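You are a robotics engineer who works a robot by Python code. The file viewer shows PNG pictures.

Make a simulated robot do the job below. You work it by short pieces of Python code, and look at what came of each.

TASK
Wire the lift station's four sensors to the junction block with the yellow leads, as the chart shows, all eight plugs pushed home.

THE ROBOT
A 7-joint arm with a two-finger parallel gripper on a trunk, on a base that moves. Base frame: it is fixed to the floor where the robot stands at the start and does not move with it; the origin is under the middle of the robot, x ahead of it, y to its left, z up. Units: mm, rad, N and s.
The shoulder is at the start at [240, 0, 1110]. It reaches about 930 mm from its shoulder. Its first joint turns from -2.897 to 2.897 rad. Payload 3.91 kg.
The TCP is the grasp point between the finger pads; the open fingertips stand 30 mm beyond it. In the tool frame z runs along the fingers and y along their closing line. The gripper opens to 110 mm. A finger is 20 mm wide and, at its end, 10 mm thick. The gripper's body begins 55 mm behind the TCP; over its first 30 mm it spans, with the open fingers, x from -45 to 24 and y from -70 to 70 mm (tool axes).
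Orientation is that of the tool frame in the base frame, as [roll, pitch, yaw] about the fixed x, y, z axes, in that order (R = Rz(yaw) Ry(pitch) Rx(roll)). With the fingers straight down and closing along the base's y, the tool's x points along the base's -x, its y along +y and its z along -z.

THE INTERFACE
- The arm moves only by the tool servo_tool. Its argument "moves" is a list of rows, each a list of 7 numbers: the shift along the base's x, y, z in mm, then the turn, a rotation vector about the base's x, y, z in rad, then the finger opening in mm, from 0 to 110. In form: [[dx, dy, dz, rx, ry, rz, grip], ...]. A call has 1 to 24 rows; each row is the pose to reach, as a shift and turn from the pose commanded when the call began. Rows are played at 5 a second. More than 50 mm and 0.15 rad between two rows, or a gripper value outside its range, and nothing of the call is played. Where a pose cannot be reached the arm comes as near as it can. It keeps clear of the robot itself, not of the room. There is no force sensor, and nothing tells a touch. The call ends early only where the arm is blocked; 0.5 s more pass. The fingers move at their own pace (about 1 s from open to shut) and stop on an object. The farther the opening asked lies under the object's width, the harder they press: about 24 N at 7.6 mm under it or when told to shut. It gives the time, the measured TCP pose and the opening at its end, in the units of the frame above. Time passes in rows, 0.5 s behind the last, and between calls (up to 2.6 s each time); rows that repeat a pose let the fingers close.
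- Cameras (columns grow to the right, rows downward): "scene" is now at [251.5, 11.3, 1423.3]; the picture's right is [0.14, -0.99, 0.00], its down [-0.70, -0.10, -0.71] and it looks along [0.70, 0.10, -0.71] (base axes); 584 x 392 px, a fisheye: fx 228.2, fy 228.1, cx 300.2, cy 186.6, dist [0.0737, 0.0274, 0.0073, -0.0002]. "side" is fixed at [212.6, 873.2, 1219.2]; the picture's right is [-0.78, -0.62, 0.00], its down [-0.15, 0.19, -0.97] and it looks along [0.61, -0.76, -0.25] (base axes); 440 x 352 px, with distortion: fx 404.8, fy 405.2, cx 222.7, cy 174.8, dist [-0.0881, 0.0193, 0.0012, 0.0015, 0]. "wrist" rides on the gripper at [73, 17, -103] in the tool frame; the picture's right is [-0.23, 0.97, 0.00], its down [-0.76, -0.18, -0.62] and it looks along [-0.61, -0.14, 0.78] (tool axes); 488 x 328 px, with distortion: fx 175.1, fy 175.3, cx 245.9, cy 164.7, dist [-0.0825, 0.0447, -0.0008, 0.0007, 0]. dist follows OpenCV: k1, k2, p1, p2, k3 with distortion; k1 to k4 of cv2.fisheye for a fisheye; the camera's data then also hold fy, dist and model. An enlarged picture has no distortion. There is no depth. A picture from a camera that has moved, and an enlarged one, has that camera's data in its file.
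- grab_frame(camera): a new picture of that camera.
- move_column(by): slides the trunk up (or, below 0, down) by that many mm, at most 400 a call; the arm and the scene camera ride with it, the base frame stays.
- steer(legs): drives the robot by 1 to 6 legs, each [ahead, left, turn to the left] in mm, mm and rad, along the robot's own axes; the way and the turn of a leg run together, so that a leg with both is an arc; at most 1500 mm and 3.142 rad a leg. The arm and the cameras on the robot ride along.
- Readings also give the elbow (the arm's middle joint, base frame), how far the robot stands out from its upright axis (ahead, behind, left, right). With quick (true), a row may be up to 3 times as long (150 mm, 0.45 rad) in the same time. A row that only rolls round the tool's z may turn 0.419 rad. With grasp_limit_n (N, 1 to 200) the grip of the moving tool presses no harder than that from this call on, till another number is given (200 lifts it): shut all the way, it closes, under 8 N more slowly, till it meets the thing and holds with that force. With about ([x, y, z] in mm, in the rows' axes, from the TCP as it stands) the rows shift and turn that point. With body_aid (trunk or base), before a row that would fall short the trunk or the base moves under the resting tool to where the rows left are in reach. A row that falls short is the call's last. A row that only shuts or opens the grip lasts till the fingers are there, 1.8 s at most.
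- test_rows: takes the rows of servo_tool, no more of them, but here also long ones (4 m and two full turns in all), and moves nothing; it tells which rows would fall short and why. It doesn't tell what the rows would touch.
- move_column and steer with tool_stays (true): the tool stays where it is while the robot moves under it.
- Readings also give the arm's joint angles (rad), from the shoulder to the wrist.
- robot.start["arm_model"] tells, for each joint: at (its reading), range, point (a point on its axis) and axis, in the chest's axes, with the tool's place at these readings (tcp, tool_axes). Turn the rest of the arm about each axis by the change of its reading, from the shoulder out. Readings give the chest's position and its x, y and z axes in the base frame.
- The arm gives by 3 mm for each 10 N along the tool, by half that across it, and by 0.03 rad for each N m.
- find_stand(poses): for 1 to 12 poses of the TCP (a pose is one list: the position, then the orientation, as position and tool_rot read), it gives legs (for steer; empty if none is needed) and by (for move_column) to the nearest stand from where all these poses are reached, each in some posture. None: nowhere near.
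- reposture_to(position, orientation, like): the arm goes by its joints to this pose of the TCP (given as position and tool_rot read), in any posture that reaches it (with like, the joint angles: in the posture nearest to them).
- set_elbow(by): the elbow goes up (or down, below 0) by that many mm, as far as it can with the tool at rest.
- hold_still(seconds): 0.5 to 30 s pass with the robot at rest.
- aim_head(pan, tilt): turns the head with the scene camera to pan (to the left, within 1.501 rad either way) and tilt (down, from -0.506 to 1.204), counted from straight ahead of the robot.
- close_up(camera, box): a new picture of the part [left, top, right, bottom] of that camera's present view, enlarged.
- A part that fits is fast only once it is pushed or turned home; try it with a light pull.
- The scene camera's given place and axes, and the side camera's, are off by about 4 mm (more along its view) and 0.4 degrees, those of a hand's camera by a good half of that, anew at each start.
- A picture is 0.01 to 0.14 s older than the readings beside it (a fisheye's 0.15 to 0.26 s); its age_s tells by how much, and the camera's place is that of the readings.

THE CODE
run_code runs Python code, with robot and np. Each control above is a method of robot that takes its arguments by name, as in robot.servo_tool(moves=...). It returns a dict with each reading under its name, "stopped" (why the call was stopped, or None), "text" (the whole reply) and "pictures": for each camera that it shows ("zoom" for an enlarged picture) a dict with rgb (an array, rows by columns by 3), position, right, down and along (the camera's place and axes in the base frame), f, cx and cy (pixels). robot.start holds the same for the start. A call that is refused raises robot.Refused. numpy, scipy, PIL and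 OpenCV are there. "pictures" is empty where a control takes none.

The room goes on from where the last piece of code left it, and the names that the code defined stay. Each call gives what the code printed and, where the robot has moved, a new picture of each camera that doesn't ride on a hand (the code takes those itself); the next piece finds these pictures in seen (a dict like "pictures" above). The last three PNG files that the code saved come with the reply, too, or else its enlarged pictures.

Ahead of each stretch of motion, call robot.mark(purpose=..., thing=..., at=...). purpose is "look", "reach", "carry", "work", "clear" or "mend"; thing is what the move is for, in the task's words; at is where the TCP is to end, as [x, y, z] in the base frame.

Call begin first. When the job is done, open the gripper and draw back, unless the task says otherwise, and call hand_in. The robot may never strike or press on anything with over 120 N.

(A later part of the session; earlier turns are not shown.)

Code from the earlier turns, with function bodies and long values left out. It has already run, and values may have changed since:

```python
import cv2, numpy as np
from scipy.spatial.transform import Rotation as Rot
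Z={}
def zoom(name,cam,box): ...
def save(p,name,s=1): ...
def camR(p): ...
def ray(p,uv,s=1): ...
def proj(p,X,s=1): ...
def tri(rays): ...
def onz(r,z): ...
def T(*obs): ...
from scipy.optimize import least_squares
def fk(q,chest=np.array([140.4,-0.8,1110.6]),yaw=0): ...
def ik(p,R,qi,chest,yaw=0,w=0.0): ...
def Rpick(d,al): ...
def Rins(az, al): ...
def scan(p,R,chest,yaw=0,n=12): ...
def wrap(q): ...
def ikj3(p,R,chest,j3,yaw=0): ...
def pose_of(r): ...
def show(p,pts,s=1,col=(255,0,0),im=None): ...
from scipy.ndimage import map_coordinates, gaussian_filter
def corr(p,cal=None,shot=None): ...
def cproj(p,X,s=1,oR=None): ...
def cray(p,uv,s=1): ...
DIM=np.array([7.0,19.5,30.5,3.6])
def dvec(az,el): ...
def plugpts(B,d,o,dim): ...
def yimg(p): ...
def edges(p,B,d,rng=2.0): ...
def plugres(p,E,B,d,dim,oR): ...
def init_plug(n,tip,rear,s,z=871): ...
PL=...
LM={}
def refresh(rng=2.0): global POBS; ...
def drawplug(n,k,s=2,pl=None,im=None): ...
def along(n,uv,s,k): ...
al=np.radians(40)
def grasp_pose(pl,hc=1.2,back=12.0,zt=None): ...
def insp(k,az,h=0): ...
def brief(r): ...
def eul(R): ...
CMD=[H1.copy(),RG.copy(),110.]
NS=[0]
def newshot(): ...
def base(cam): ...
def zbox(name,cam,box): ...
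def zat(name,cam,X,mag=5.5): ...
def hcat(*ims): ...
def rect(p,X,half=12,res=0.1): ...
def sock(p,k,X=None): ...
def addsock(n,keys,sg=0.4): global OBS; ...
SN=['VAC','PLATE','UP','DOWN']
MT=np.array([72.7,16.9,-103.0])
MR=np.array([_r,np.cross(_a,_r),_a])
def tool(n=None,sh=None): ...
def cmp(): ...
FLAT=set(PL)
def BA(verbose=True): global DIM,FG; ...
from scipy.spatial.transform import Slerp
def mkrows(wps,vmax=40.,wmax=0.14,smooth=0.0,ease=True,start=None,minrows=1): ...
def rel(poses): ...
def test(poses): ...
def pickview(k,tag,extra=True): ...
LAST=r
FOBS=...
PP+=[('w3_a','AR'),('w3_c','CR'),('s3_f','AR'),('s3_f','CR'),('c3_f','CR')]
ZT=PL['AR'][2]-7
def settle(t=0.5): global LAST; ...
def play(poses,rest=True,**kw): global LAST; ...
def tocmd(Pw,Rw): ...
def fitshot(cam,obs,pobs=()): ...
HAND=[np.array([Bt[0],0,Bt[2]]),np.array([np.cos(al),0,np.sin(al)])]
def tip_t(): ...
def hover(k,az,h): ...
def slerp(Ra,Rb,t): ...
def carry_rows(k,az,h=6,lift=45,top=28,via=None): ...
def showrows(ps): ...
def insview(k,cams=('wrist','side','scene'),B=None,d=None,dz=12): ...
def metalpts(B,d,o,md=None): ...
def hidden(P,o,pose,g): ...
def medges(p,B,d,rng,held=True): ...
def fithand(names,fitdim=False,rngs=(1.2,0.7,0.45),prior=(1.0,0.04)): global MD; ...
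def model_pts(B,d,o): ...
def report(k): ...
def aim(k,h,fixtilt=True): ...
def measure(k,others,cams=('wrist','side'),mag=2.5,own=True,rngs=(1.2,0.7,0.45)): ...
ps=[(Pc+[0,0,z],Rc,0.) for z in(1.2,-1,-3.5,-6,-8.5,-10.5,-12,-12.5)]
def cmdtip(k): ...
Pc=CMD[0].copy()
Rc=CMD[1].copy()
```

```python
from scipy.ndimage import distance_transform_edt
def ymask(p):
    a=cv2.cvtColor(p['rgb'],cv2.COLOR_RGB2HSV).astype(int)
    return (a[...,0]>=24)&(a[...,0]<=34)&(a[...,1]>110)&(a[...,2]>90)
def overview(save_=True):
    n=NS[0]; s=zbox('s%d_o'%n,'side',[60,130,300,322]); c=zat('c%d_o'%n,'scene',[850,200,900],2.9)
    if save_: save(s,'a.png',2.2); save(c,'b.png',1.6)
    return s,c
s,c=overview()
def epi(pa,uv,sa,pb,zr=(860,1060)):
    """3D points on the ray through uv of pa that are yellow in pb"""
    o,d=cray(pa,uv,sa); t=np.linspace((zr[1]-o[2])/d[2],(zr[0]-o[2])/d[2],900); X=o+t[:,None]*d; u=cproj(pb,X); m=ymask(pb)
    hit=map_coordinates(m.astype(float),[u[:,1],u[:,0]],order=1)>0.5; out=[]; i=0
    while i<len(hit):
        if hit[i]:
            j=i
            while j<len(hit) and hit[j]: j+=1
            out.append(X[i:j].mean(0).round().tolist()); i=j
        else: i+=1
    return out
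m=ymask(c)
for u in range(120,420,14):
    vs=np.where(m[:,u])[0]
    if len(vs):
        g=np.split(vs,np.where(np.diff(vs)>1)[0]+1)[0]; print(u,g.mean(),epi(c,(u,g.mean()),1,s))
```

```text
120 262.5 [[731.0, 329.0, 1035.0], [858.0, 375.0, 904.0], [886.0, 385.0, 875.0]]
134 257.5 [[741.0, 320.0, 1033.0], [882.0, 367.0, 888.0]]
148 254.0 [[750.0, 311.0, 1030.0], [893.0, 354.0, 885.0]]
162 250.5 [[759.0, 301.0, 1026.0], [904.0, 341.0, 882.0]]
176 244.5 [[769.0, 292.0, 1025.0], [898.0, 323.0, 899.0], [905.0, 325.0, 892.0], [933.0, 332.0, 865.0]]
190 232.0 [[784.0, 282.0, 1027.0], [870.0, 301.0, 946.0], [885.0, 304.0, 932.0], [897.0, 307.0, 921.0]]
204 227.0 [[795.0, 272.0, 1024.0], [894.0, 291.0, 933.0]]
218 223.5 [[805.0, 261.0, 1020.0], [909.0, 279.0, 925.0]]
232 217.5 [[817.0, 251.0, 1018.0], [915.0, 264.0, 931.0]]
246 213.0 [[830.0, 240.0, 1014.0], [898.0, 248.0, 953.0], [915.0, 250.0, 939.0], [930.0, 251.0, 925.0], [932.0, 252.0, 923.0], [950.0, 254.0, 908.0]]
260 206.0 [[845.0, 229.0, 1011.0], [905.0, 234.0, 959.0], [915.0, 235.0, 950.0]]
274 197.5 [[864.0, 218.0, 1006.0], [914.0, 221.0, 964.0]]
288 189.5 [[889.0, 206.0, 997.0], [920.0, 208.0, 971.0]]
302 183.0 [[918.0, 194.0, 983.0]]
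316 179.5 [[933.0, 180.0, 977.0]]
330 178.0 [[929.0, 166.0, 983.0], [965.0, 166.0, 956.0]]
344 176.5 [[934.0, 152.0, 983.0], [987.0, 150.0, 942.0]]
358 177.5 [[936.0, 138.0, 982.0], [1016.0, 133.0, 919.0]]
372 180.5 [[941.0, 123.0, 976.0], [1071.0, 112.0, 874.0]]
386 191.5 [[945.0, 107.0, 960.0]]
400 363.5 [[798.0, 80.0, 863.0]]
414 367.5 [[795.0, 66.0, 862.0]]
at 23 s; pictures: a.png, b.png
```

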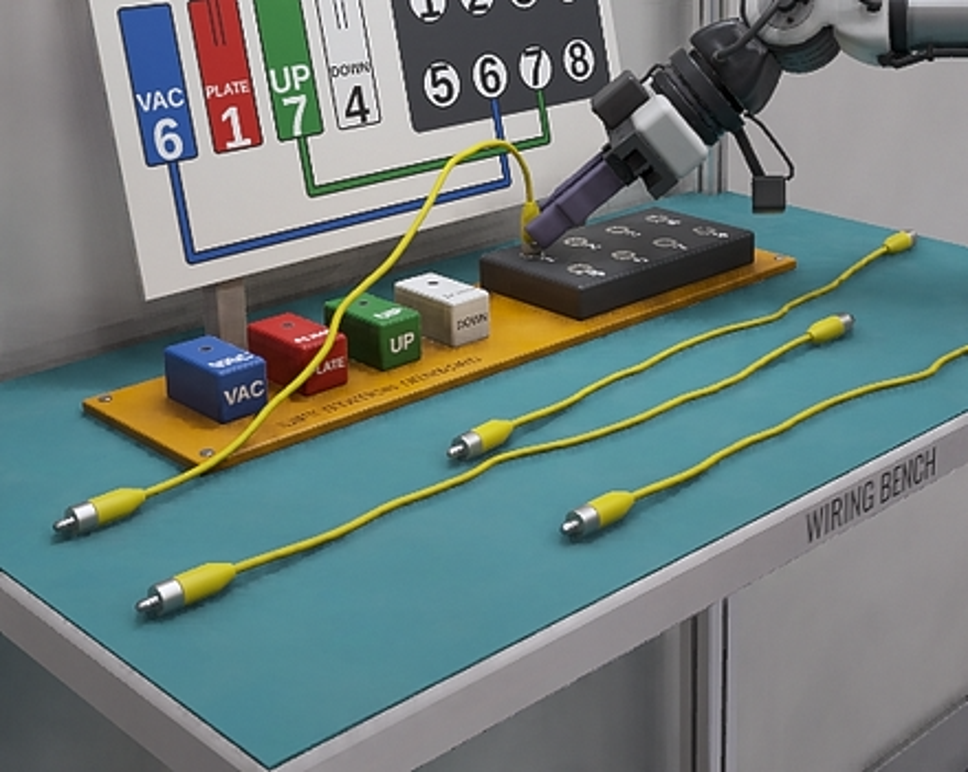

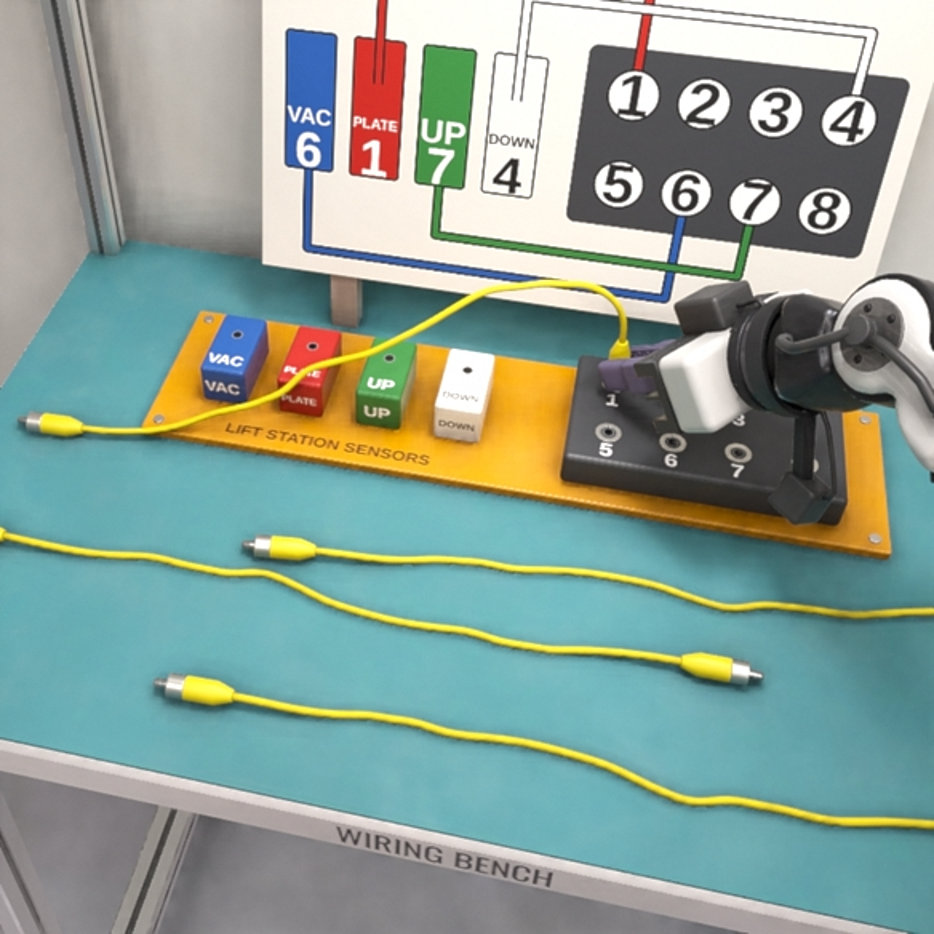

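```python
def release_rows(back=50,up=32,g=28.):
    P,R=CMD[0].copy(),CMD[1].copy(); h=R[:,2].copy(); h[2]=0; h/=np.linalg.norm(h)
    rows=[(P,R,g)]
    return rows+mkrows([(P-h*back+[0,0,up],R,g)],vmax=25,start=(P,R,g))
ps=release_rows()
robot.mark(purpose='clear',thing='plug in junction block socket 1',at=ps[-1][0].round(1).tolist())
r=play(ps)
def fitplug(k,names,rngs=(2.5,1.2,0.8),flat=True):
    x=PL[k].copy()
    for rng in rngs:
        E={n:edges(Z[n],x[:3],dvec(*x[3:]),rng) for n in names}; E={n:e for n,e in E.items() if len(e)>4}; oR={n:corr(Z[n]) for n in E}
        f=lambda x:np.concatenate([plugres(Z[n],E[n],x[:3],dvec(*x[3:]),DIM,oR[n])/0.5 for n in E]+[[(x[2]-ZT-7)/(0.3 if flat else 5),(x[4]+0.01)/(0.03 if flat else 0.3)]])
        s=least_squares(f,x,loss='soft_l1',f_scale=1.5,x_scale='jac'); x=s.x
    print(k,x[:3],x[3:].round(3).tolist(),'moved',x[:3]-PL[k][:3],'n',{n:len(e) for n,e in E.items()},'med',np.median(np.abs(s.fun)).round(2)); PL[k]=x
def cropat(im,c,hw=200):
    im=np.pad(im,((hw,hw),(hw,hw),(0,0))); x,y=int(c[0]),int(c[1]); return im[max(y,0):max(y,0)+2*hw,max(x,0):max(x,0)+2*hw]
def locate(k,old=None,cams=('side','scene'),search=0):
    n=NS[0]; names=[]
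    for cam in cams:
        nm={'wrist':'w','side':'s','scene':'c'}[cam]+'%d_%s'%(n,k); zat(nm,cam,PL[k][:3],6); names.append(nm)
    if search:
        # coarse search on the bench for the thick yellow body
        D={nm:distance_transform_edt(ymask(Z[nm])) for nm in names}; best=[]
        x0=PL[k].copy(); gs=np.arange(-search,search+.1,1.0); gx,gy=[a.ravel() for a in np.meshgrid(gs,gs)]
        for da in np.arange(-0.9,0.91,0.06):
            d=dvec(x0[3]+da,0); sc=0
            for nm in names:
                p=Z[nm]; o,R=corr(p); k_=p['f']/((x0[:3]-o)@R[2])
                for s_,w in((-6,1),(-11,1),(-16,1),(-22,0.7),(6,-1.5),(-36,-0.5)):
                    u=cproj(p,np.c_[x0[0]+gx,x0[1]+gy,np.full(gx.size,ZT+7)]+d*s_); sc=sc+w*map_coordinates(D[nm],[u[:,1],u[:,0]],order=1)/k_
            j=np.argmax(sc); best.append((sc[j],gx[j],gy[j],da))
        b=max(best); PL[k]=np.array([x0[0]+b[1],x0[1]+b[2],ZT+7,x0[3]+b[3],0]); print('search',np.round(b,2))
    fitplug(k,names,flat=len(cams)<2)
    return hcat(*[cropat(drawplug(nm,k,2.5),cproj(Z[nm],PL[k][:3]-dvec(*PL[k][3:])*8,2.5)[0]) for nm in names])
PL['AL2']=PL['AL'].copy()
save(locate('AL2',search=20),'a.png'); save(zat('tmp','side',LM['1'],5),'b.png',2)
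```

```text
t 25.9 stop None pos [891.0, 47.6, 960.7] rot [3.117, 0.893, -2.376] grip 28.7 q [1.293, 1.374, -1.569, 1.662, -1.297, 0.803, 2.541] chest [200.6, 170.3, 1159.6] elbow [431.8, -162.6, 1089.7]
cam-tool [890.37  48.86 959.04] minus cmd [-0.4   1.66 -1.48] [ 3.9 -1.  -3.5] | reading minus cmd [0.24 0.4  0.18] [ 5.9 -3.  -0.8]
search [41.53 -7.   -3.    0.18]
AL2 [877.62 489.09 866.21] [1.508, -0.013] moved [ 1.37  2.24 -0.  ] n {'s10_AL2': 25, 'c10_AL2': 25} med 0.36
at 26 s; pictures: scene, side, a.png, b.png
```

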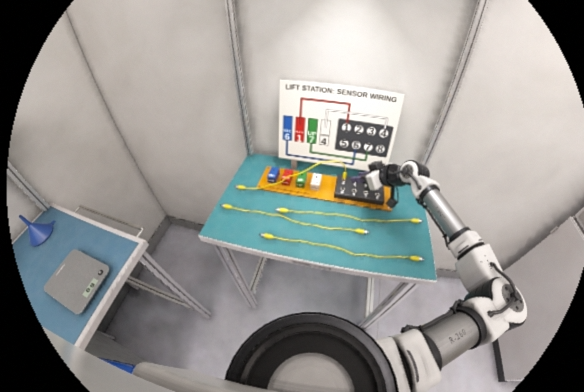

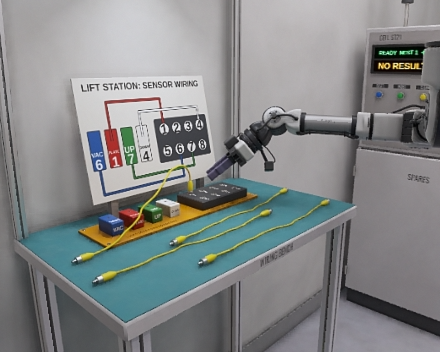

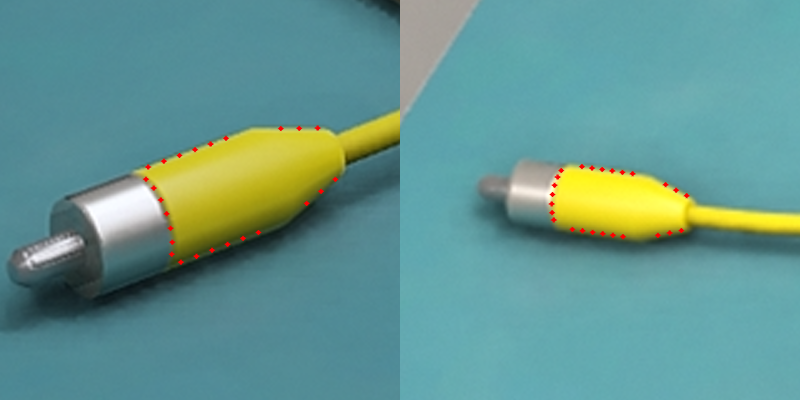

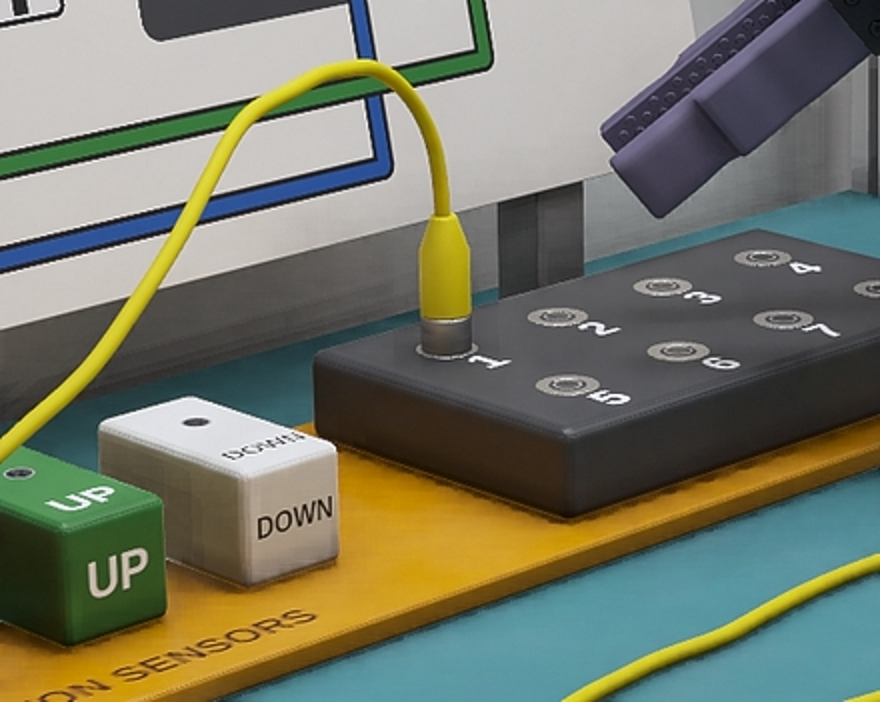

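```python
from scipy.interpolate import PchipInterpolator, CubicSpline
def grasp_pose(pl,hc=1.2,back=12.0,zt=None):
    B=np.array(pl[:3]); d=dvec(pl[3],0); R=Rpick(d,al)
    corner=B-d*back; corner[2]=(ZT if zt is None else zt)+hc
    return corner-R@np.array([-10,0,30.]),R
def boxpts(lo,hi,n=4): return np.array(np.meshgrid(*[np.linspace(a,b,n) for a,b in zip(lo,hi)])).reshape(3,-1).T
def handpts(g):
    cam=MT+boxpts([-17,-17,-25],[17,17,8],3)@MR
    th=np.linspace(0,2*np.pi,10,endpoint=False)
    return {'fing':np.vstack([boxpts([-10,g/2,-55],[10,g/2+12,30],6),boxpts([-10,-g/2-12,-55],[10,-g/2,30],6)]),'body':np.vstack([boxpts([-24,-66,-100],[24,66,-55],6),boxpts([-45,-22,-100],[-24,22,-58],3)]),'cam':np.vstack([cam,np.linspace([40,9,-135],[75,17,-125],3)]),
            'wrist':np.array([[48*np.cos(t),48*np.sin(t),z] for t in th for z in(-110,-150,-205,-250)])}
EX=np.array([np.cos(-0.083),np.sin(-0.083),0]); EY=np.array([-EX[1],EX[0],0])
def room_clear(X):
    a=(X-LM['DOWN'])@EX; b=(X-LM['DOWN'])@EY; z=X[:,2]; out={'bench':z.min()-ZT}
    def box(a0,a1,b0,b1,z1): return np.linalg.norm(np.c_[np.maximum(0,np.maximum(a0-a,a-a1)),np.maximum(0,np.maximum(b0-b,b-b1)),np.maximum(0,z-z1)],axis=1).min()
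    out['sens']=box(-40,22,-17,182,LM['UP'][2]); out['block']=box(-55,40,-255,-72,LM['1'][2])
    out['chart']=((60+(np.maximum(z,914)-914)*0.2)-a).min()
    return out
LEADS={}
def check(ps,leads=True):
    res={}
    for i,(p,R,g) in enumerate(ps):
        for part,X in handpts(max(g,12)).items():
            X=X@R.T+p; c=room_clear(X)
            if leads:
                for k,L in LEADS.items(): c[k]=np.linalg.norm(X[:,None]-L[None],axis=2).min()
            for k,v in c.items():
                if v<res.get((part,k),(1e9,))[0]: res[(part,k)]=(round(float(v)),i)
    print('clear',{a+'/'+b:v for (a,b),v in res.items() if v[0]<35})
    prev=CMD; m=[0,0]
    for p,R,g in ps: m=[max(m[0],np.linalg.norm(p-prev[0])),max(m[1],Rot.from_matrix(R@prev[1].T).magnitude())]; prev=(p,R)
    print('rows',len(ps),'max step',np.round(m,3).tolist())
def dens(L,n=8): L=np.array(L,float); return np.vstack([np.linspace(a,b,n) for a,b in zip(L,L[1:])])
LEADS['A']=dens([(944,100,893),(944,100,935),(945,107,962),(941,123,977),(934,152,983),(929,180,980),(920,208,971),(910,235,955),(902,264,941),(894,291,925),(890,330,897),(886,385,875)])
def swing_rows(Pe,Re,via,j3=-1.9,g=26.,rot_span=(0.0,0.93),n=None,q_end=None):
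    ch=np.array(LAST['chest position']); qa=np.array(LAST['joint angles']); qb=ikj3(Pe,Re,ch,j3) if q_end is None else q_end; print('q end',qb)
    ts=np.linspace(0,1,101); Rs=[fk(qa+(qb-qa)*t,ch)[1] for t in ts]
    e0=Rot.from_matrix(CMD[1]@Rs[0].T).as_rotvec(); e1=Rot.from_matrix(Re@Rs[-1].T).as_rotvec()
    Rs=Rot.from_matrix([Rot.from_rotvec(e0*(1-t)+e1*t).as_matrix()@R for t,R in zip(ts,Rs)])
    ca=np.r_[0,np.cumsum((Rs[1:]*Rs[:-1].inv()).magnitude()+1e-9)]; SL=Slerp(ca/ca[-1],Rs)
    W=np.array([CMD[0]]+list(via)+[Pe],float); c=np.r_[0,np.cumsum(np.linalg.norm(np.diff(W,axis=0),axis=1)**0.7)]; cs=CubicSpline(c/c[-1],W,bc_type='natural')
    X=cs(np.linspace(0,1,400)); cl=np.r_[0,np.cumsum(np.linalg.norm(np.diff(X,axis=0),axis=1))]
    if n is None: n=int(np.ceil(max(ca[-1]/0.145/(rot_span[1]-rot_span[0])+0.8,cl[-1]/40*1.35+1)))
    u=np.arange(1,n+1)/n; v=np.minimum(1,np.minimum((np.arange(n)+0.7)/2.2,(n-np.arange(n)-0.4)/4.0)); sp=np.cumsum(v)/v.sum()
    w=np.clip((u-rot_span[0])*n,0,1)*np.clip((rot_span[1]-u)*n+1,0,1); w[0]*=0.7; sr=np.clip(np.cumsum(w)/w.sum(),0,1)
    out=[(np.array([np.interp(s*cl[-1],cl,X[:,i]) for i in range(3)]),SL(r_).as_matrix(),CMD[2]+(g-CMD[2])*min(1,2*t)) for s,r_,t in zip(sp,sr,u)]
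    out[-1]=(np.array(Pe,float),Re,g); print('turn',ca[-1].round(2),'way',cl[-1].round()); return out
G,RG=grasp_pose(PL['AL2']); Hh=G+[0,0,20]-dvec(PL['AL2'][3],0)*2
ps=swing_rows(Hh,RG,[(850,130,1005),(842,310,1005),(866,435,955)],g=28.); check(ps); test(ps)
```

```text
q end [ 0.39  1.64 -1.9   1.4  -0.92  0.7  -0.84]
turn 3.7 way 479.0
clear {'fing/bench': (21, 28), 'body/sens': (32, 28)}
rows 29 max step [18.286, 0.139]
every row is in reach
at 26 s; pictures: scene, side
```

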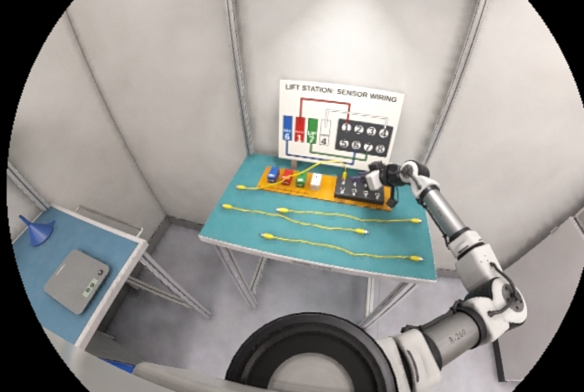

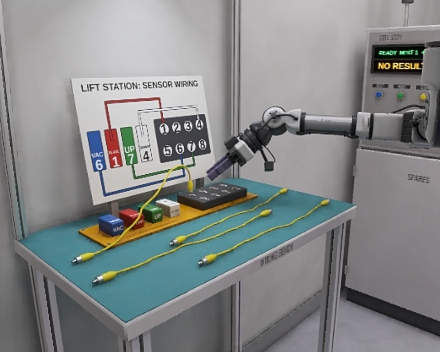

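```python
def rel(poses):
    out=[]; prev=np.zeros(3)
    for p,R,g in poses:
        v=Rot.from_matrix(R@CMD[1].T).as_rotvec(); a=np.linalg.norm(v)
        if a>1e-6:
            v2=v*(1-2*np.pi/a)
            if np.linalg.norm(v2-prev)<np.linalg.norm(v-prev): v=v2
        prev=v; out.append([*map(float,p-CMD[0]),*map(float,v),float(np.clip(g,0,110))])
    return out
robot.mark(purpose='reach',thing='left plug of the rear yellow lead',at=G.round(1).tolist())
r=play(ps)
save(base('wrist'),'c.png',2); pickview('AL2',0)
```

```text
t 33.0 stop None pos [875.8, 462.1, 910.7] rot [-3.14, -0.697, 1.506] grip 28.7 q [0.421, 1.286, -1.468, 1.393, -1.461, 1.04, -0.663] chest [200.5, 169.0, 1159.1] elbow [631.9, 59.0, 1061.1]
cam-tool [876.45 464.2  910.22] minus cmd [0.42 0.68 0.4 ] [0.6 2.6 1.2] | reading minus cmd [-0.22 -1.42  0.88] [-1.1  1.3 -1.4]
at 33 s; pictures: scene, side, c.png, a.png, b.png
```

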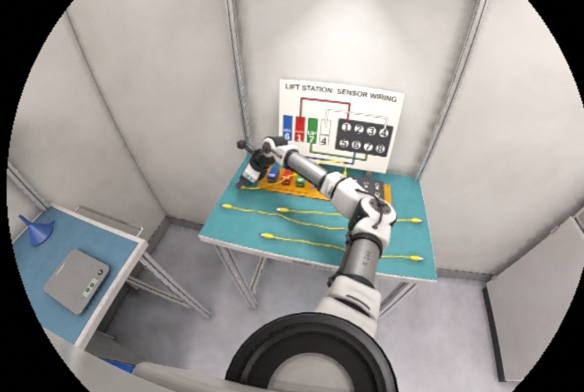

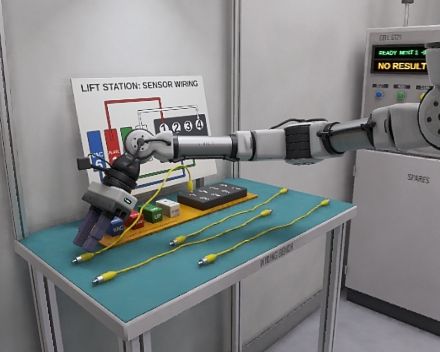

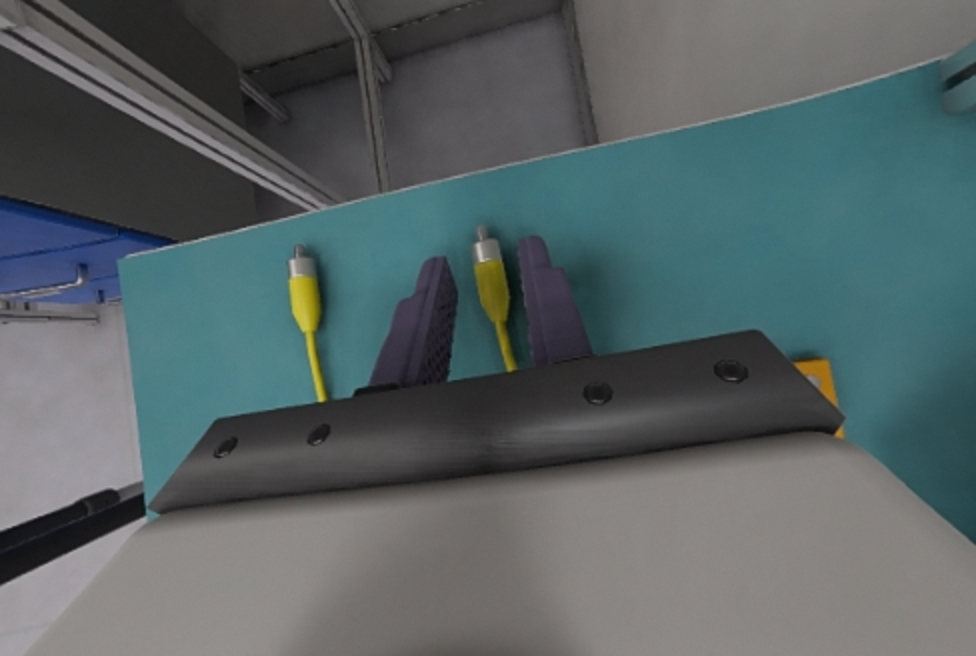

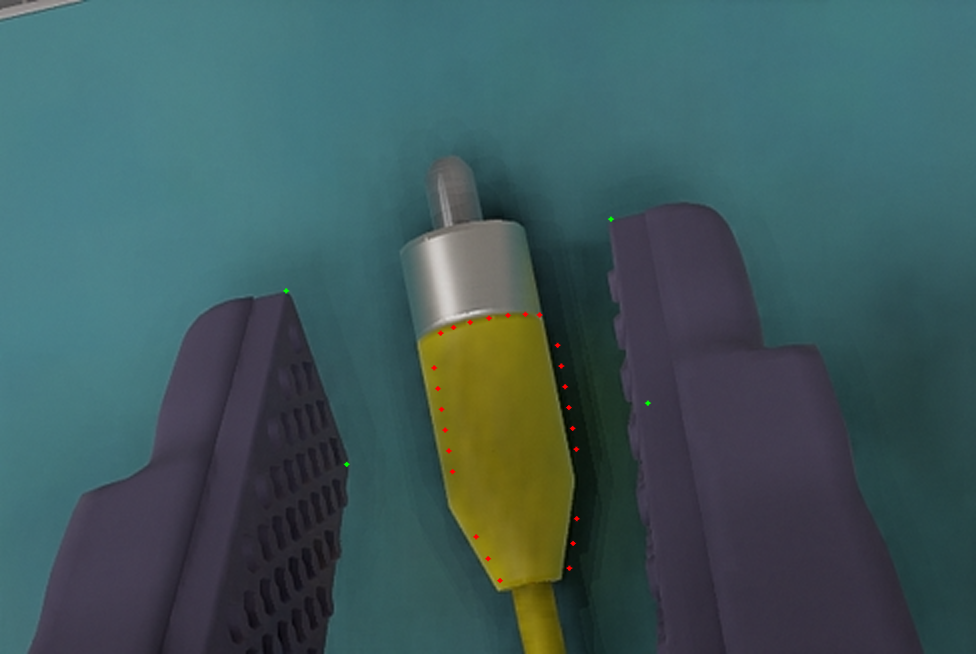

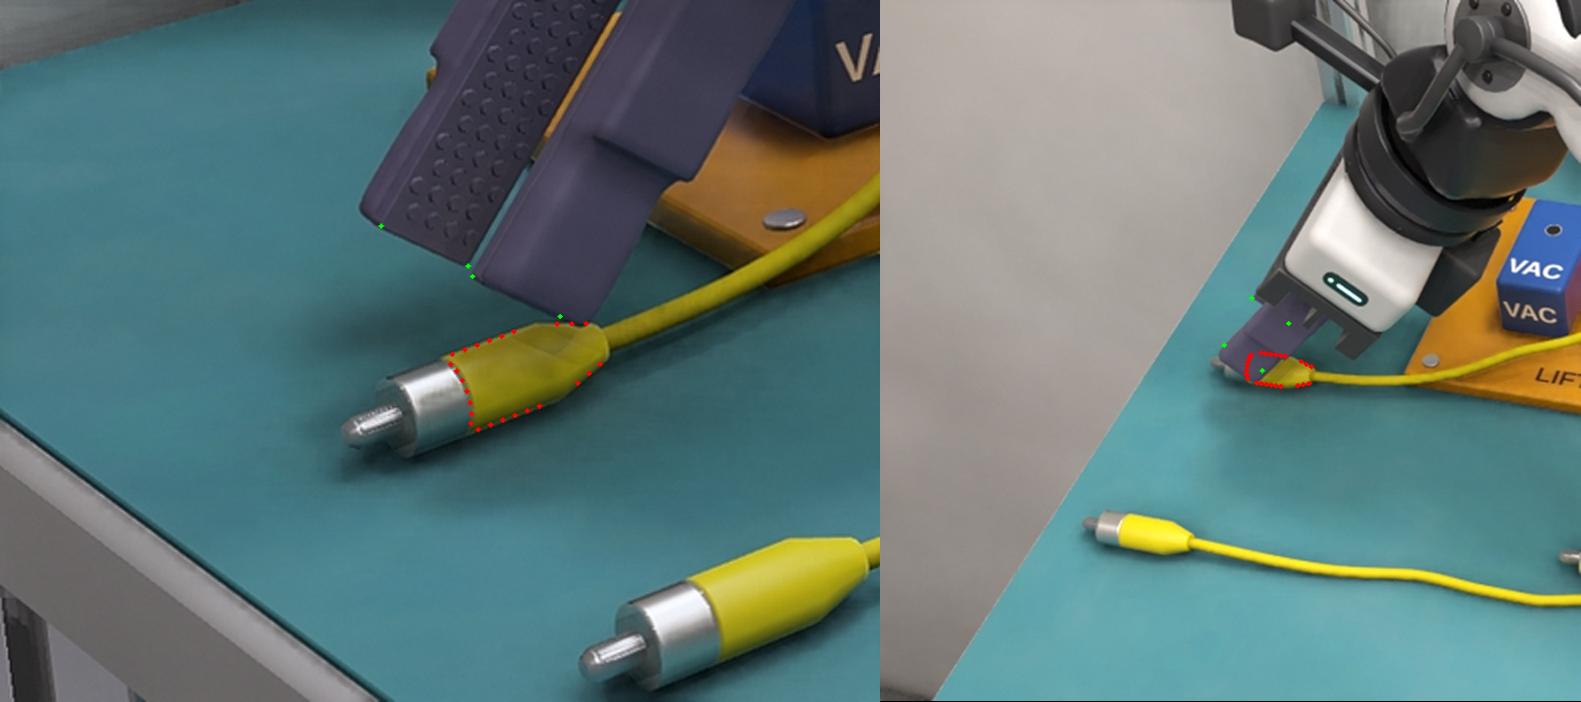

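```python
n=NS[0]; print(n)
zat('w11_c','wrist',PL['CL'][:3],4.5); FLAT.add('AL2')
FOBS+=[('s11_f',(379,226.5),2,28.7,1,1),('s11_f',(468,266),2,28.7,-1,1)]
PP+=[('w11_a','AL2'),('w11_c','CL'),('s11_f','CL'),('s10_AL2','AL2'),('c10_AL2','AL2'),('c11_f','CL')]
tl=addsock('c11_f',['VAC'])+addsock('w5_b','2356')+addsock('w5_i','1')
refresh(2.5); BA(False); refresh(1.0); sd=BA()
ZT=PL['AR'][2]-7
for k in ('1','6','DOWN','VAC'): print(k,LM[k],sd[3][k])
print(PL['AL2'],ZT); cmp()
P,R=tool(); G,RG=grasp_pose(PL['AL2']); print(G,G-P,Rot.from_matrix(RG@R.T).as_rotvec()*1000)
pickview('AL2',0)
```

```text
11
c11_f VAC [-0.29  0.27] 0.15
w5_b 2 [-0.13 -0.12] 0.24
w5_b 3 [0.03 0.01] 0.44
w5_b 5 [-0.12 -0.14] 0.17
w5_b 6 [0.02 0.02] 0.23
w5_i 1 [0.06 0.05] 0.19
side [ 0.68 -0.75 -2.9   2.93 -0.41 -1.3 ] +- [1.13 0.81 1.47 0.62 1.09 0.59]
scene [ 1.1   4.02  5.1  -1.02 -2.95  3.56] +- [0.92 0.99 1.15 1.24 1.22 1.14]
wrist [ 2.23  2.03  3.01 -3.51 -1.11 -3.17] +- [0.21 0.36 0.42 1.18 1.14 0.99]
FG [ 9.74  0.86 29.67] DIM [ 6.79 17.74 30.5   2.5 ] rms 0.442074849334291 0.885430656469274 0.3679712047508896
  out s_grip0 (543, 630) 109.8 [-2.63 -0.66]
  out c_sens (303, 511) 109.8 [-2.63  0.29]
{'scene0': [-0.06, -0.02, 0.21, 0.33, -0.3, 0.12], 'scene1': [0.02, 0.34, 0.05, -0.35, 0.01, 0.05], 'scene10': [-0.05, -0.0, -0.06, -0.01, 0.19, 0.01], 'scene11': [0.09, 0.0, -0.17, -0.04, -0.22, -0.07], 'scene3': [0.08, -0.07, 0.08, -0.02, 0.07, 0.18], 'wrist0': [-0.56, 0.34, -0.38, 0.16, 0.17, -0.97], 'wrist1': [0.28, -0.32, -0.01, -1.31, -0.86, -0.33], 'wrist11': [0.47, 0.12, 0.39, 0.12, -0.26, -0.09], 'wrist3': [0.23, 0.93, -0.09, 0.53, 0.3, 1.08], 'wrist5': [0.03, 0.12, 0.3, -0.01, 0.2, -0.35]}
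1 [943.28  99.68 893.31] [0.5  0.45 0.59]
6 [891.85  61.74 893.31] [0.45 0.44 0.59]
DOWN [936.1  200.81 899.59] [0.51 0.45 0.59]
VAC [950.31 365.5  899.58] [0.58 0.55 0.59]
[876.94 489.12 866.36   1.52  -0.01] 859.2803050919629
cam-tool [876.85 463.97 909.76] minus cmd [ 0.82  0.45 -0.06] [0.4 2.4 1.1] | reading minus cmd [-0.22 -1.42  0.88] [-1.1  1.3 -1.4]
[875.8  465.52 889.89] [ -1.05   1.55 -19.87] [-0.37 -2.39 12.73]
at 33 s; pictures: a.png, b.png
```

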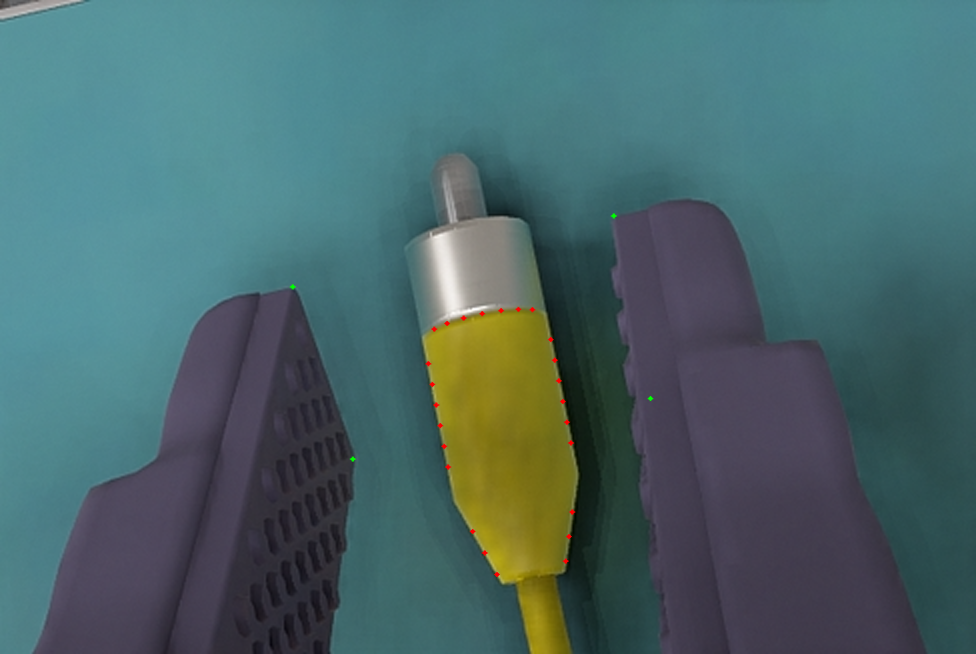

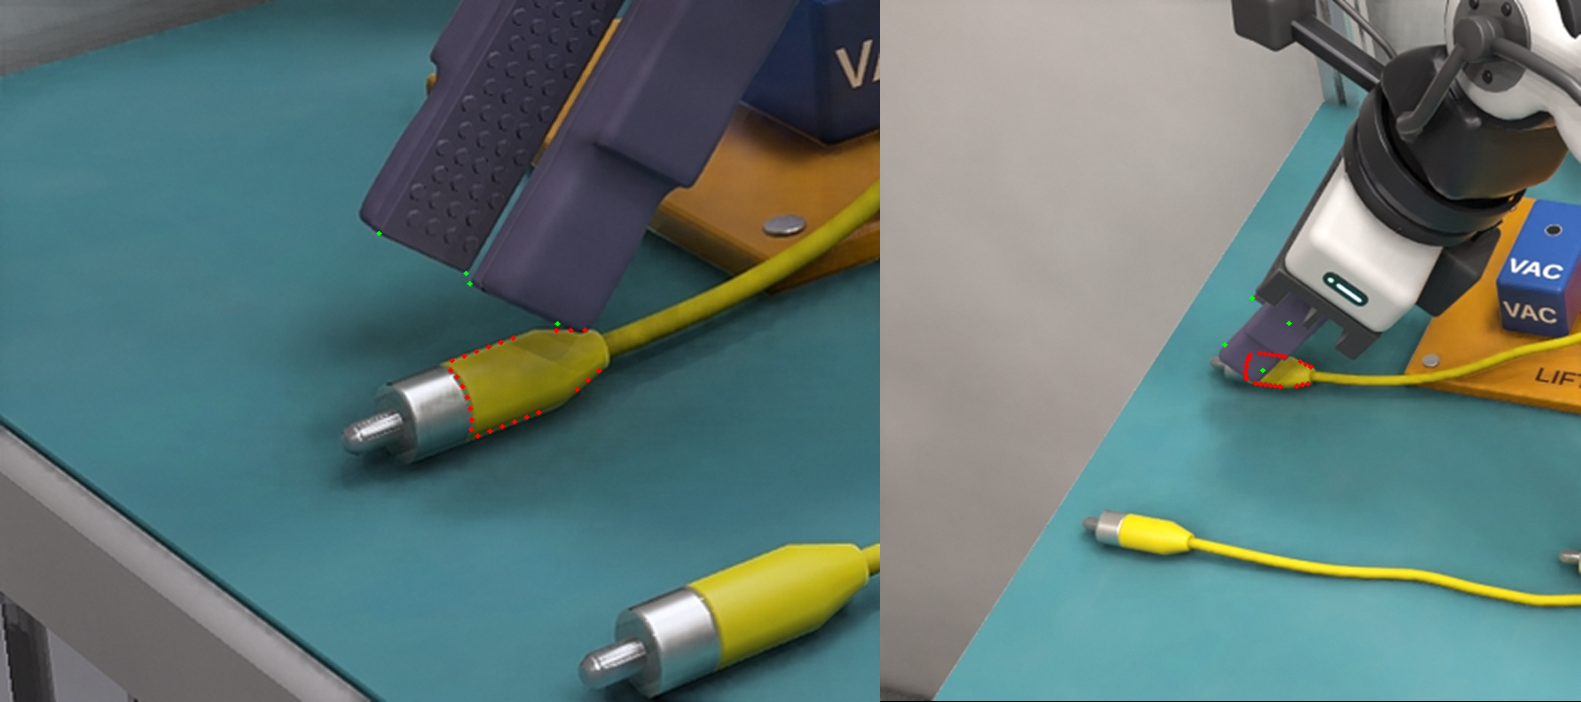

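```python
FOBS=[o for o in FOBS if o[0]!='s11_f']+[('s11_f',(378.5,233.5),2,28.7,1,1),('s11_f',(467.5,273),2,28.7,-1,1)]
addsock('c11_f',['VAC']); refresh(1.0)
_zat=zat
def zat(name,cam,X,mag=5.5): return Z[name] if name in Z and name!='tmp' else _zat(name,cam,X,mag)
def grab(k):
    G,RG=grasp_pose(PL[k]); Gc,Rc=tocmd(G,RG)
    ps=mkrows([(Gc,Rc,CMD[2])],vmax=10)+[(Gc,Rc,0.)]
    play(ps)
    P,R=tool(); Bt=R.T@(PL[k][:3]-P); print('in hand from bench pose',Bt)
    HAND[:]=[np.array([2.7,0,33.6]),np.array([np.cos(al),0,np.sin(al)])]
    n=NS[0]; p=zat('w%d_h'%n,'wrist',P+R@HAND[0],6); fithand(['w%d_h'%n],rngs=(2.0,1.0,0.5),prior=(0.8,0.015))
    B=P+R@HAND[0]; save(show(p,cproj(p,model_pts(B,R@HAND[1],corr(p)[0]),2),2),'a.png')
grab('AL2')
```

```text
c11_f VAC [-0.05  0.03] 0.15
t 35.4 stop None pos [874.2, 465.7, 889.9] rot [3.132, -0.701, 1.522] grip 12.7 q [0.417, 1.258, -1.485, 1.381, -1.477, 1.016, -0.691] chest [200.5, 169.0, 1159.1] elbow [628.1, 60.2, 1050.9]
cam-tool [873.78 467.43 889.89] minus cmd [-1.19  2.36 -0.05] [ 3.6 -4.6 -5. ] | reading minus cmd [-0.77  0.63 -0.05] [ 2.9 -5.1 -5.3]
in hand from bench pose [ 1.48  1.81 32.07]
hand [ 2.33 -0.11 33.55] [0.758, -0.002, 0.653] change [-0.37 -0.11 -0.05] [-13.  -2.] sd [0.2  0.09 0.51] [7. 4.] n [29] med 0.33 MD [ 6.95 10.09  2.66 19.71]
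at 35 s; pictures: scene, side, a.png
```

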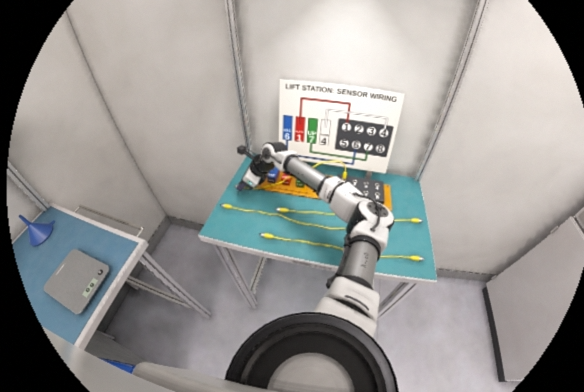

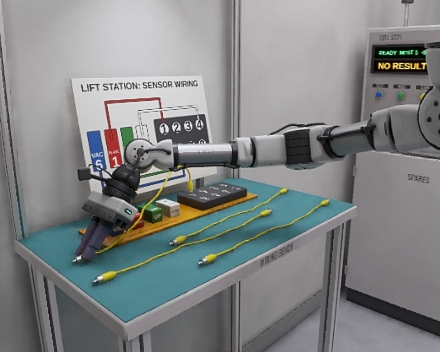

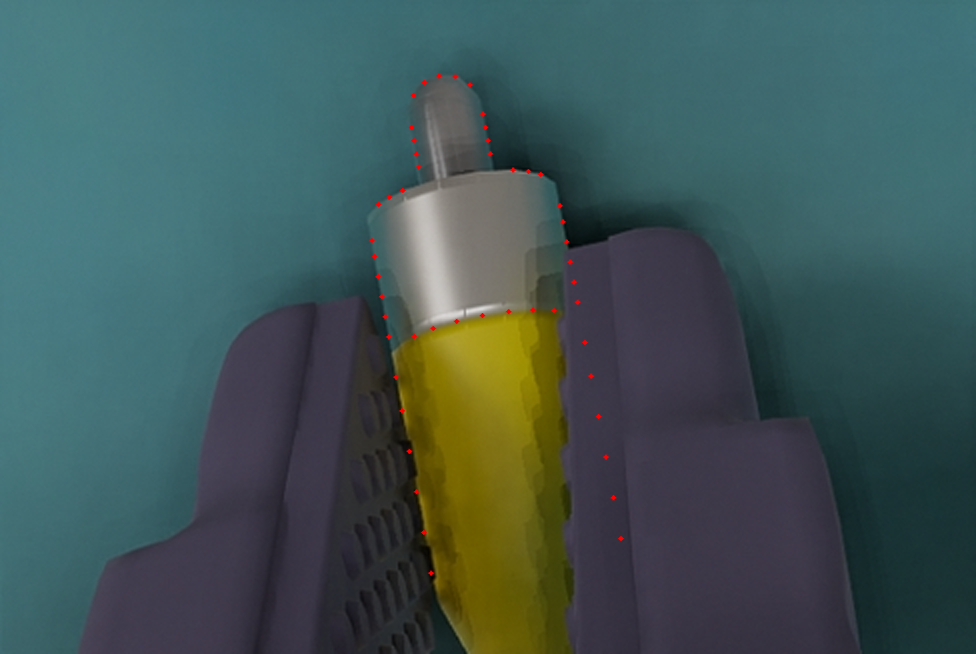

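```python
LEADS.pop('A',None)
ps=carry_rows('PLATE',-10,h=5,top=26); showrows(ps); check(ps); t_=robot.test_rows(moves=rel(ps))['text']; print(t_)
```

```text
[877. 508. 877.] cam [ 889.  458. 1029.] step 12.8 0.042 0
[878. 505. 892.] cam [ 884.  466. 1047.] step 17.7 0.099 0
[879. 501. 900.] cam [ 877.  475. 1058.] step 11.4 0.124 0
[880. 496. 907.] cam [ 870.  483. 1066.] step 10.1 0.13 0
[883. 491. 913.] cam [ 862.  489. 1072.] step 9.7 0.13 0
[885. 482. 917.] cam [ 854.  492. 1073.] step 9.0 0.13 0
[889. 469. 918.] cam [ 846.  489. 1071.] step 10.4 0.13 0
[893. 455. 918.] cam [ 838.  484. 1066.] step 11.1 0.13 0
[897. 441. 919.] cam [ 830.  478. 1060.] step 11.2 0.13 0
[902. 426. 920.] cam [ 823.  470. 1052.] step 11.2 0.13 0
[907. 412. 922.] cam [ 816.  461. 1045.] step 11.2 0.13 0
[913. 398. 924.] cam [ 810.  450. 1036.] step 11.2 0.13 0
[919. 384. 927.] cam [ 805.  437. 1027.] step 11.4 0.13 0
[925. 368. 928.] cam [ 801.  420. 1016.] step 13.8 0.13 0
[933. 346. 926.] cam [ 800.  396. 1000.] step 20.0 0.129 0
[941. 324. 919.] cam [800. 370. 982.] step 22.1 0.115 0
[944. 314. 910.] cam [801. 357. 967.] step 14.2 0.054 0
[946. 311. 905.] cam [801. 353. 960.] step 6.2 0.017 0
clear {'fing/bench': (13, 0), 'fing/sens': (21, 17), 'body/sens': (28, 0)}
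rows 18 max step [22.129, 0.13]
every row is in reach
at 35 s; pictures: scene, side
```

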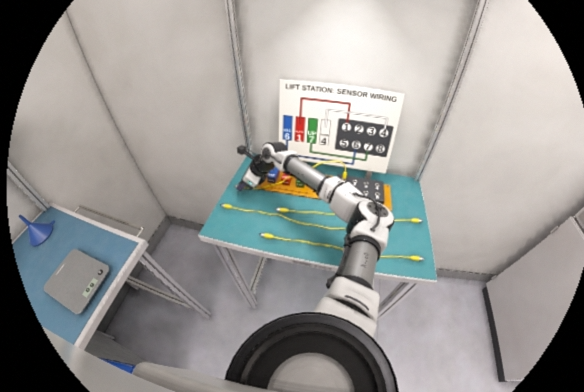

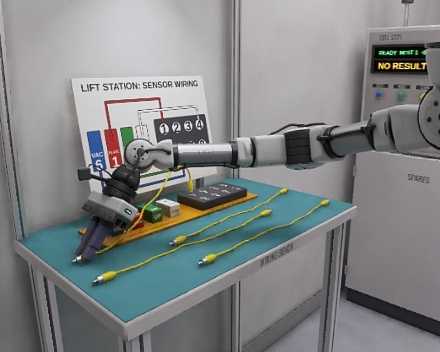

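```python
robot.mark(purpose='carry',thing='plug of the rear yellow lead to the PLATE sensor',at=hover('PLATE',-10,-9.7)[0].round(1).tolist())
r=play(ps)
measure('PLATE',['VAC','UP','DOWN','5','6'],rngs=(1.8,0.8,0.45)); save(base('wrist'),'b.png',2); save(overview(False)[0],'c.png',2)
```

```text
t 39.9 stop None pos [924.2, 314.7, 948.5] rot [3.137, 0.86, 2.96] grip 12.6 q [0.456, 1.808, -1.981, 1.785, -2.354, 1.175, -1.311] chest [200.3, 169.9, 1161.0] elbow [629.9, 42.3, 1233.0]
cam-tool [922.72 315.41 947.67] minus cmd [ 0.66  0.59 -0.29] [ 0.4  0.2 -0.7] | reading minus cmd [ 2.15 -0.11  0.54] [ 0.9 -0.5 -3.6]
shot wrist13 [-0.19  0.6   1.42  0.8   1.74  0.05] used ['PLATE', 'VAC', 'UP', 'DOWN', '5'] res 0.88
cam-tool [923.93 314.45 948.23] minus cmd [ 1.88 -0.36  0.26] [ 0.1 -0.2 -2.6] | reading minus cmd [ 2.15 -0.11  0.54] [ 0.9 -0.5 -3.6]
hand [ 2.51  0.05 33.  ] [0.764, -0.004, 0.645] change [ 0.18  0.16 -0.55] [10. -2.] sd [0.07 0.07 0.18] [5. 4.] n [28, 26] med 0.32 MD [ 6.95 10.09  2.66 19.71]
tip minus socket [ 1.19 -0.17  5.49] axis [-0.01, 0.0, -1.0]
at 40 s; pictures: scene, side, a.png, b.png, c.png
```

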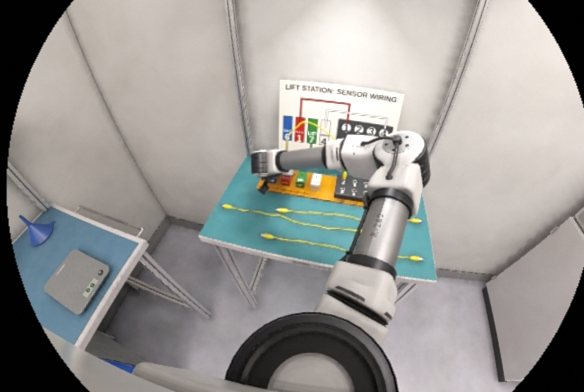

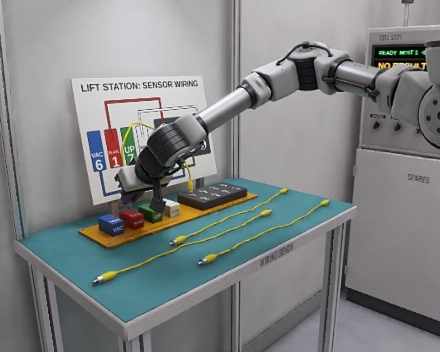

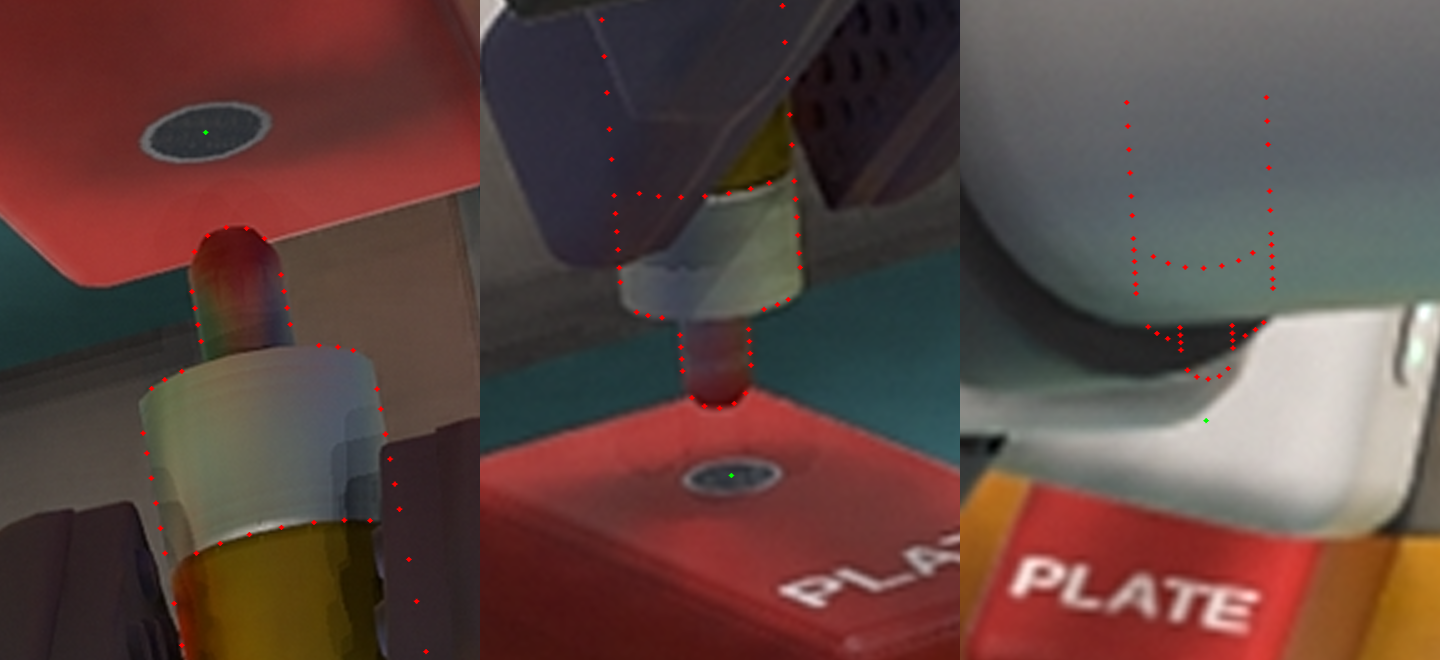

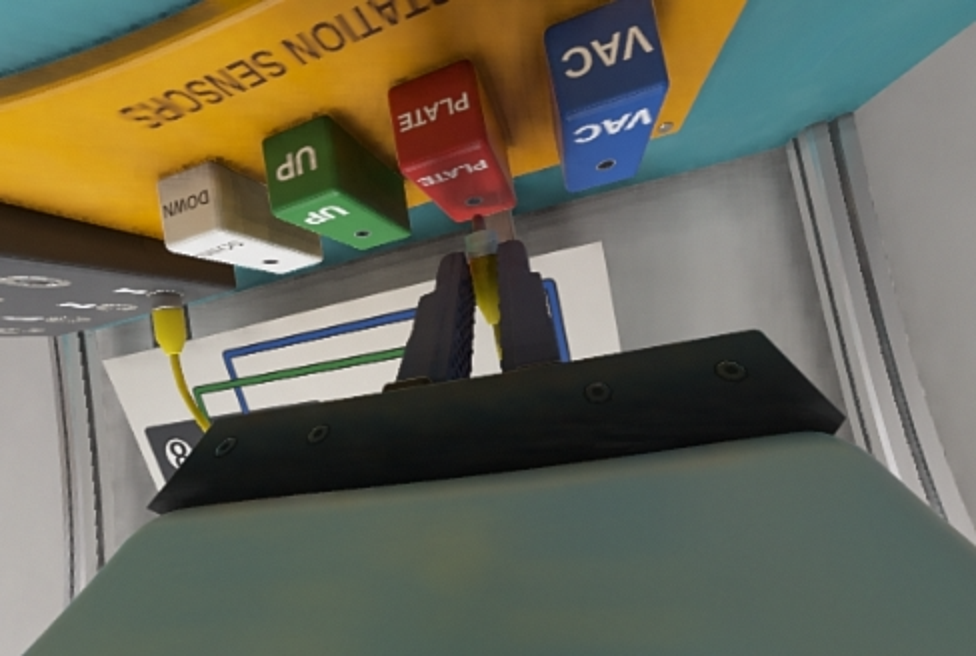

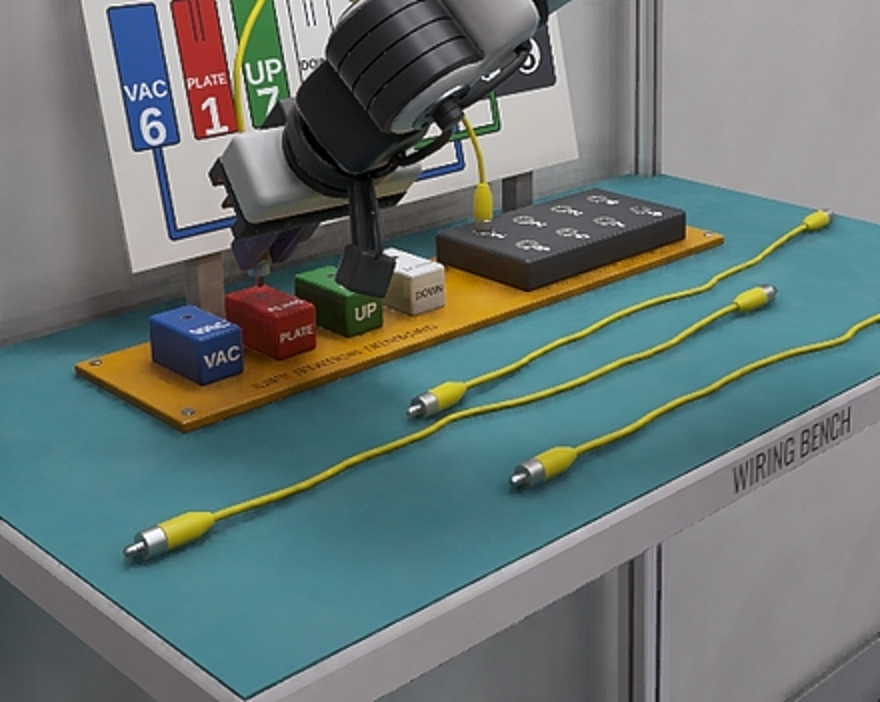

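```python
def enter(k,depth=-4.5,keep=0.65):
    Pc,Rc=aim(k,0.0,fixtilt=True); P,R=tool(); t=P+R@tip_t()
    err=t-(CMD[0]+CMD[1]@tip_t()); Pc=Pc+(1-keep)*err*[1,1,0]; h0=t[2]-LM[k][2]
    zs=[h0-0.3*(h0-1.5),h0-0.7*(h0-1.5),1.0,-1.0,-3.0,depth]
    P0_,R0_=CMD[0].copy(),CMD[1].copy(); ps=[]
    for i,z in enumerate(zs):
        u=min(1,(i+1)/2); p=Pc+[0,0,z]; p[:2]=P0_[:2]*(1-u)+Pc[:2]*u; ps.append((p,slerp(R0_,Rc,u),0.))
    robot.mark(purpose='work',thing='push the plug home in '+NAME[k],at=(Pc+[0,0,-9.7]).round(1).tolist())
    play(ps); print('commanded tip',cmdtip(k))
NAME={**{k:'junction block socket '+k for k in '12345678'},**{k:'the '+k+' sensor' for k in SN}}
enter('PLATE'); measure('PLATE',['VAC','UP','DOWN','5'],own=False,rngs=(1.5,0.8,0.45))
```

```text
t 41.8 stop None pos [921.7, 314.2, 939.2] rot [3.132, 0.874, 2.958] grip 12.6 q [0.45, 1.792, -1.998, 1.791, -2.395, 1.178, -1.281] chest [199.9, 169.9, 1161.1] elbow [635.7, 43.5, 1225.1]
cam-tool [922.17 314.34 937.49] minus cmd [ 1.06 -0.5  -0.26] [ 3.6 -3.8 -0.7] | reading minus cmd [ 0.59 -0.64  1.45] [ 1.6 -5.3 -1.7]
commanded tip [-1.22  0.27 -4.77]
shot wrist14 [ -1.95   2.44  -5.44   0.09   4.82 -18.02] used ['VAC', 'DOWN'] res 0.85
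cam-tool [916.19 313.3  939.66] minus cmd [-4.93 -1.54  1.91] [20.8 -8.6 -6.2] | reading minus cmd [ 0.59 -0.64  1.45] [ 1.6 -5.3 -1.7]
hand [ 2.73  0.18 32.45] [0.751, -0.003, 0.66] change [ 0.22  0.13 -0.55] [-19.   0.] sd [0.09 0.06 0.23] [6. 4.] n [29, 19] med 0.43 MD [ 6.95 10.09  2.66 19.71]
tip minus socket [-5.96 -0.36 -2.53] axis [0.027, 0.018, -0.999]
at 42 s; pictures: scene, side, a.png
```

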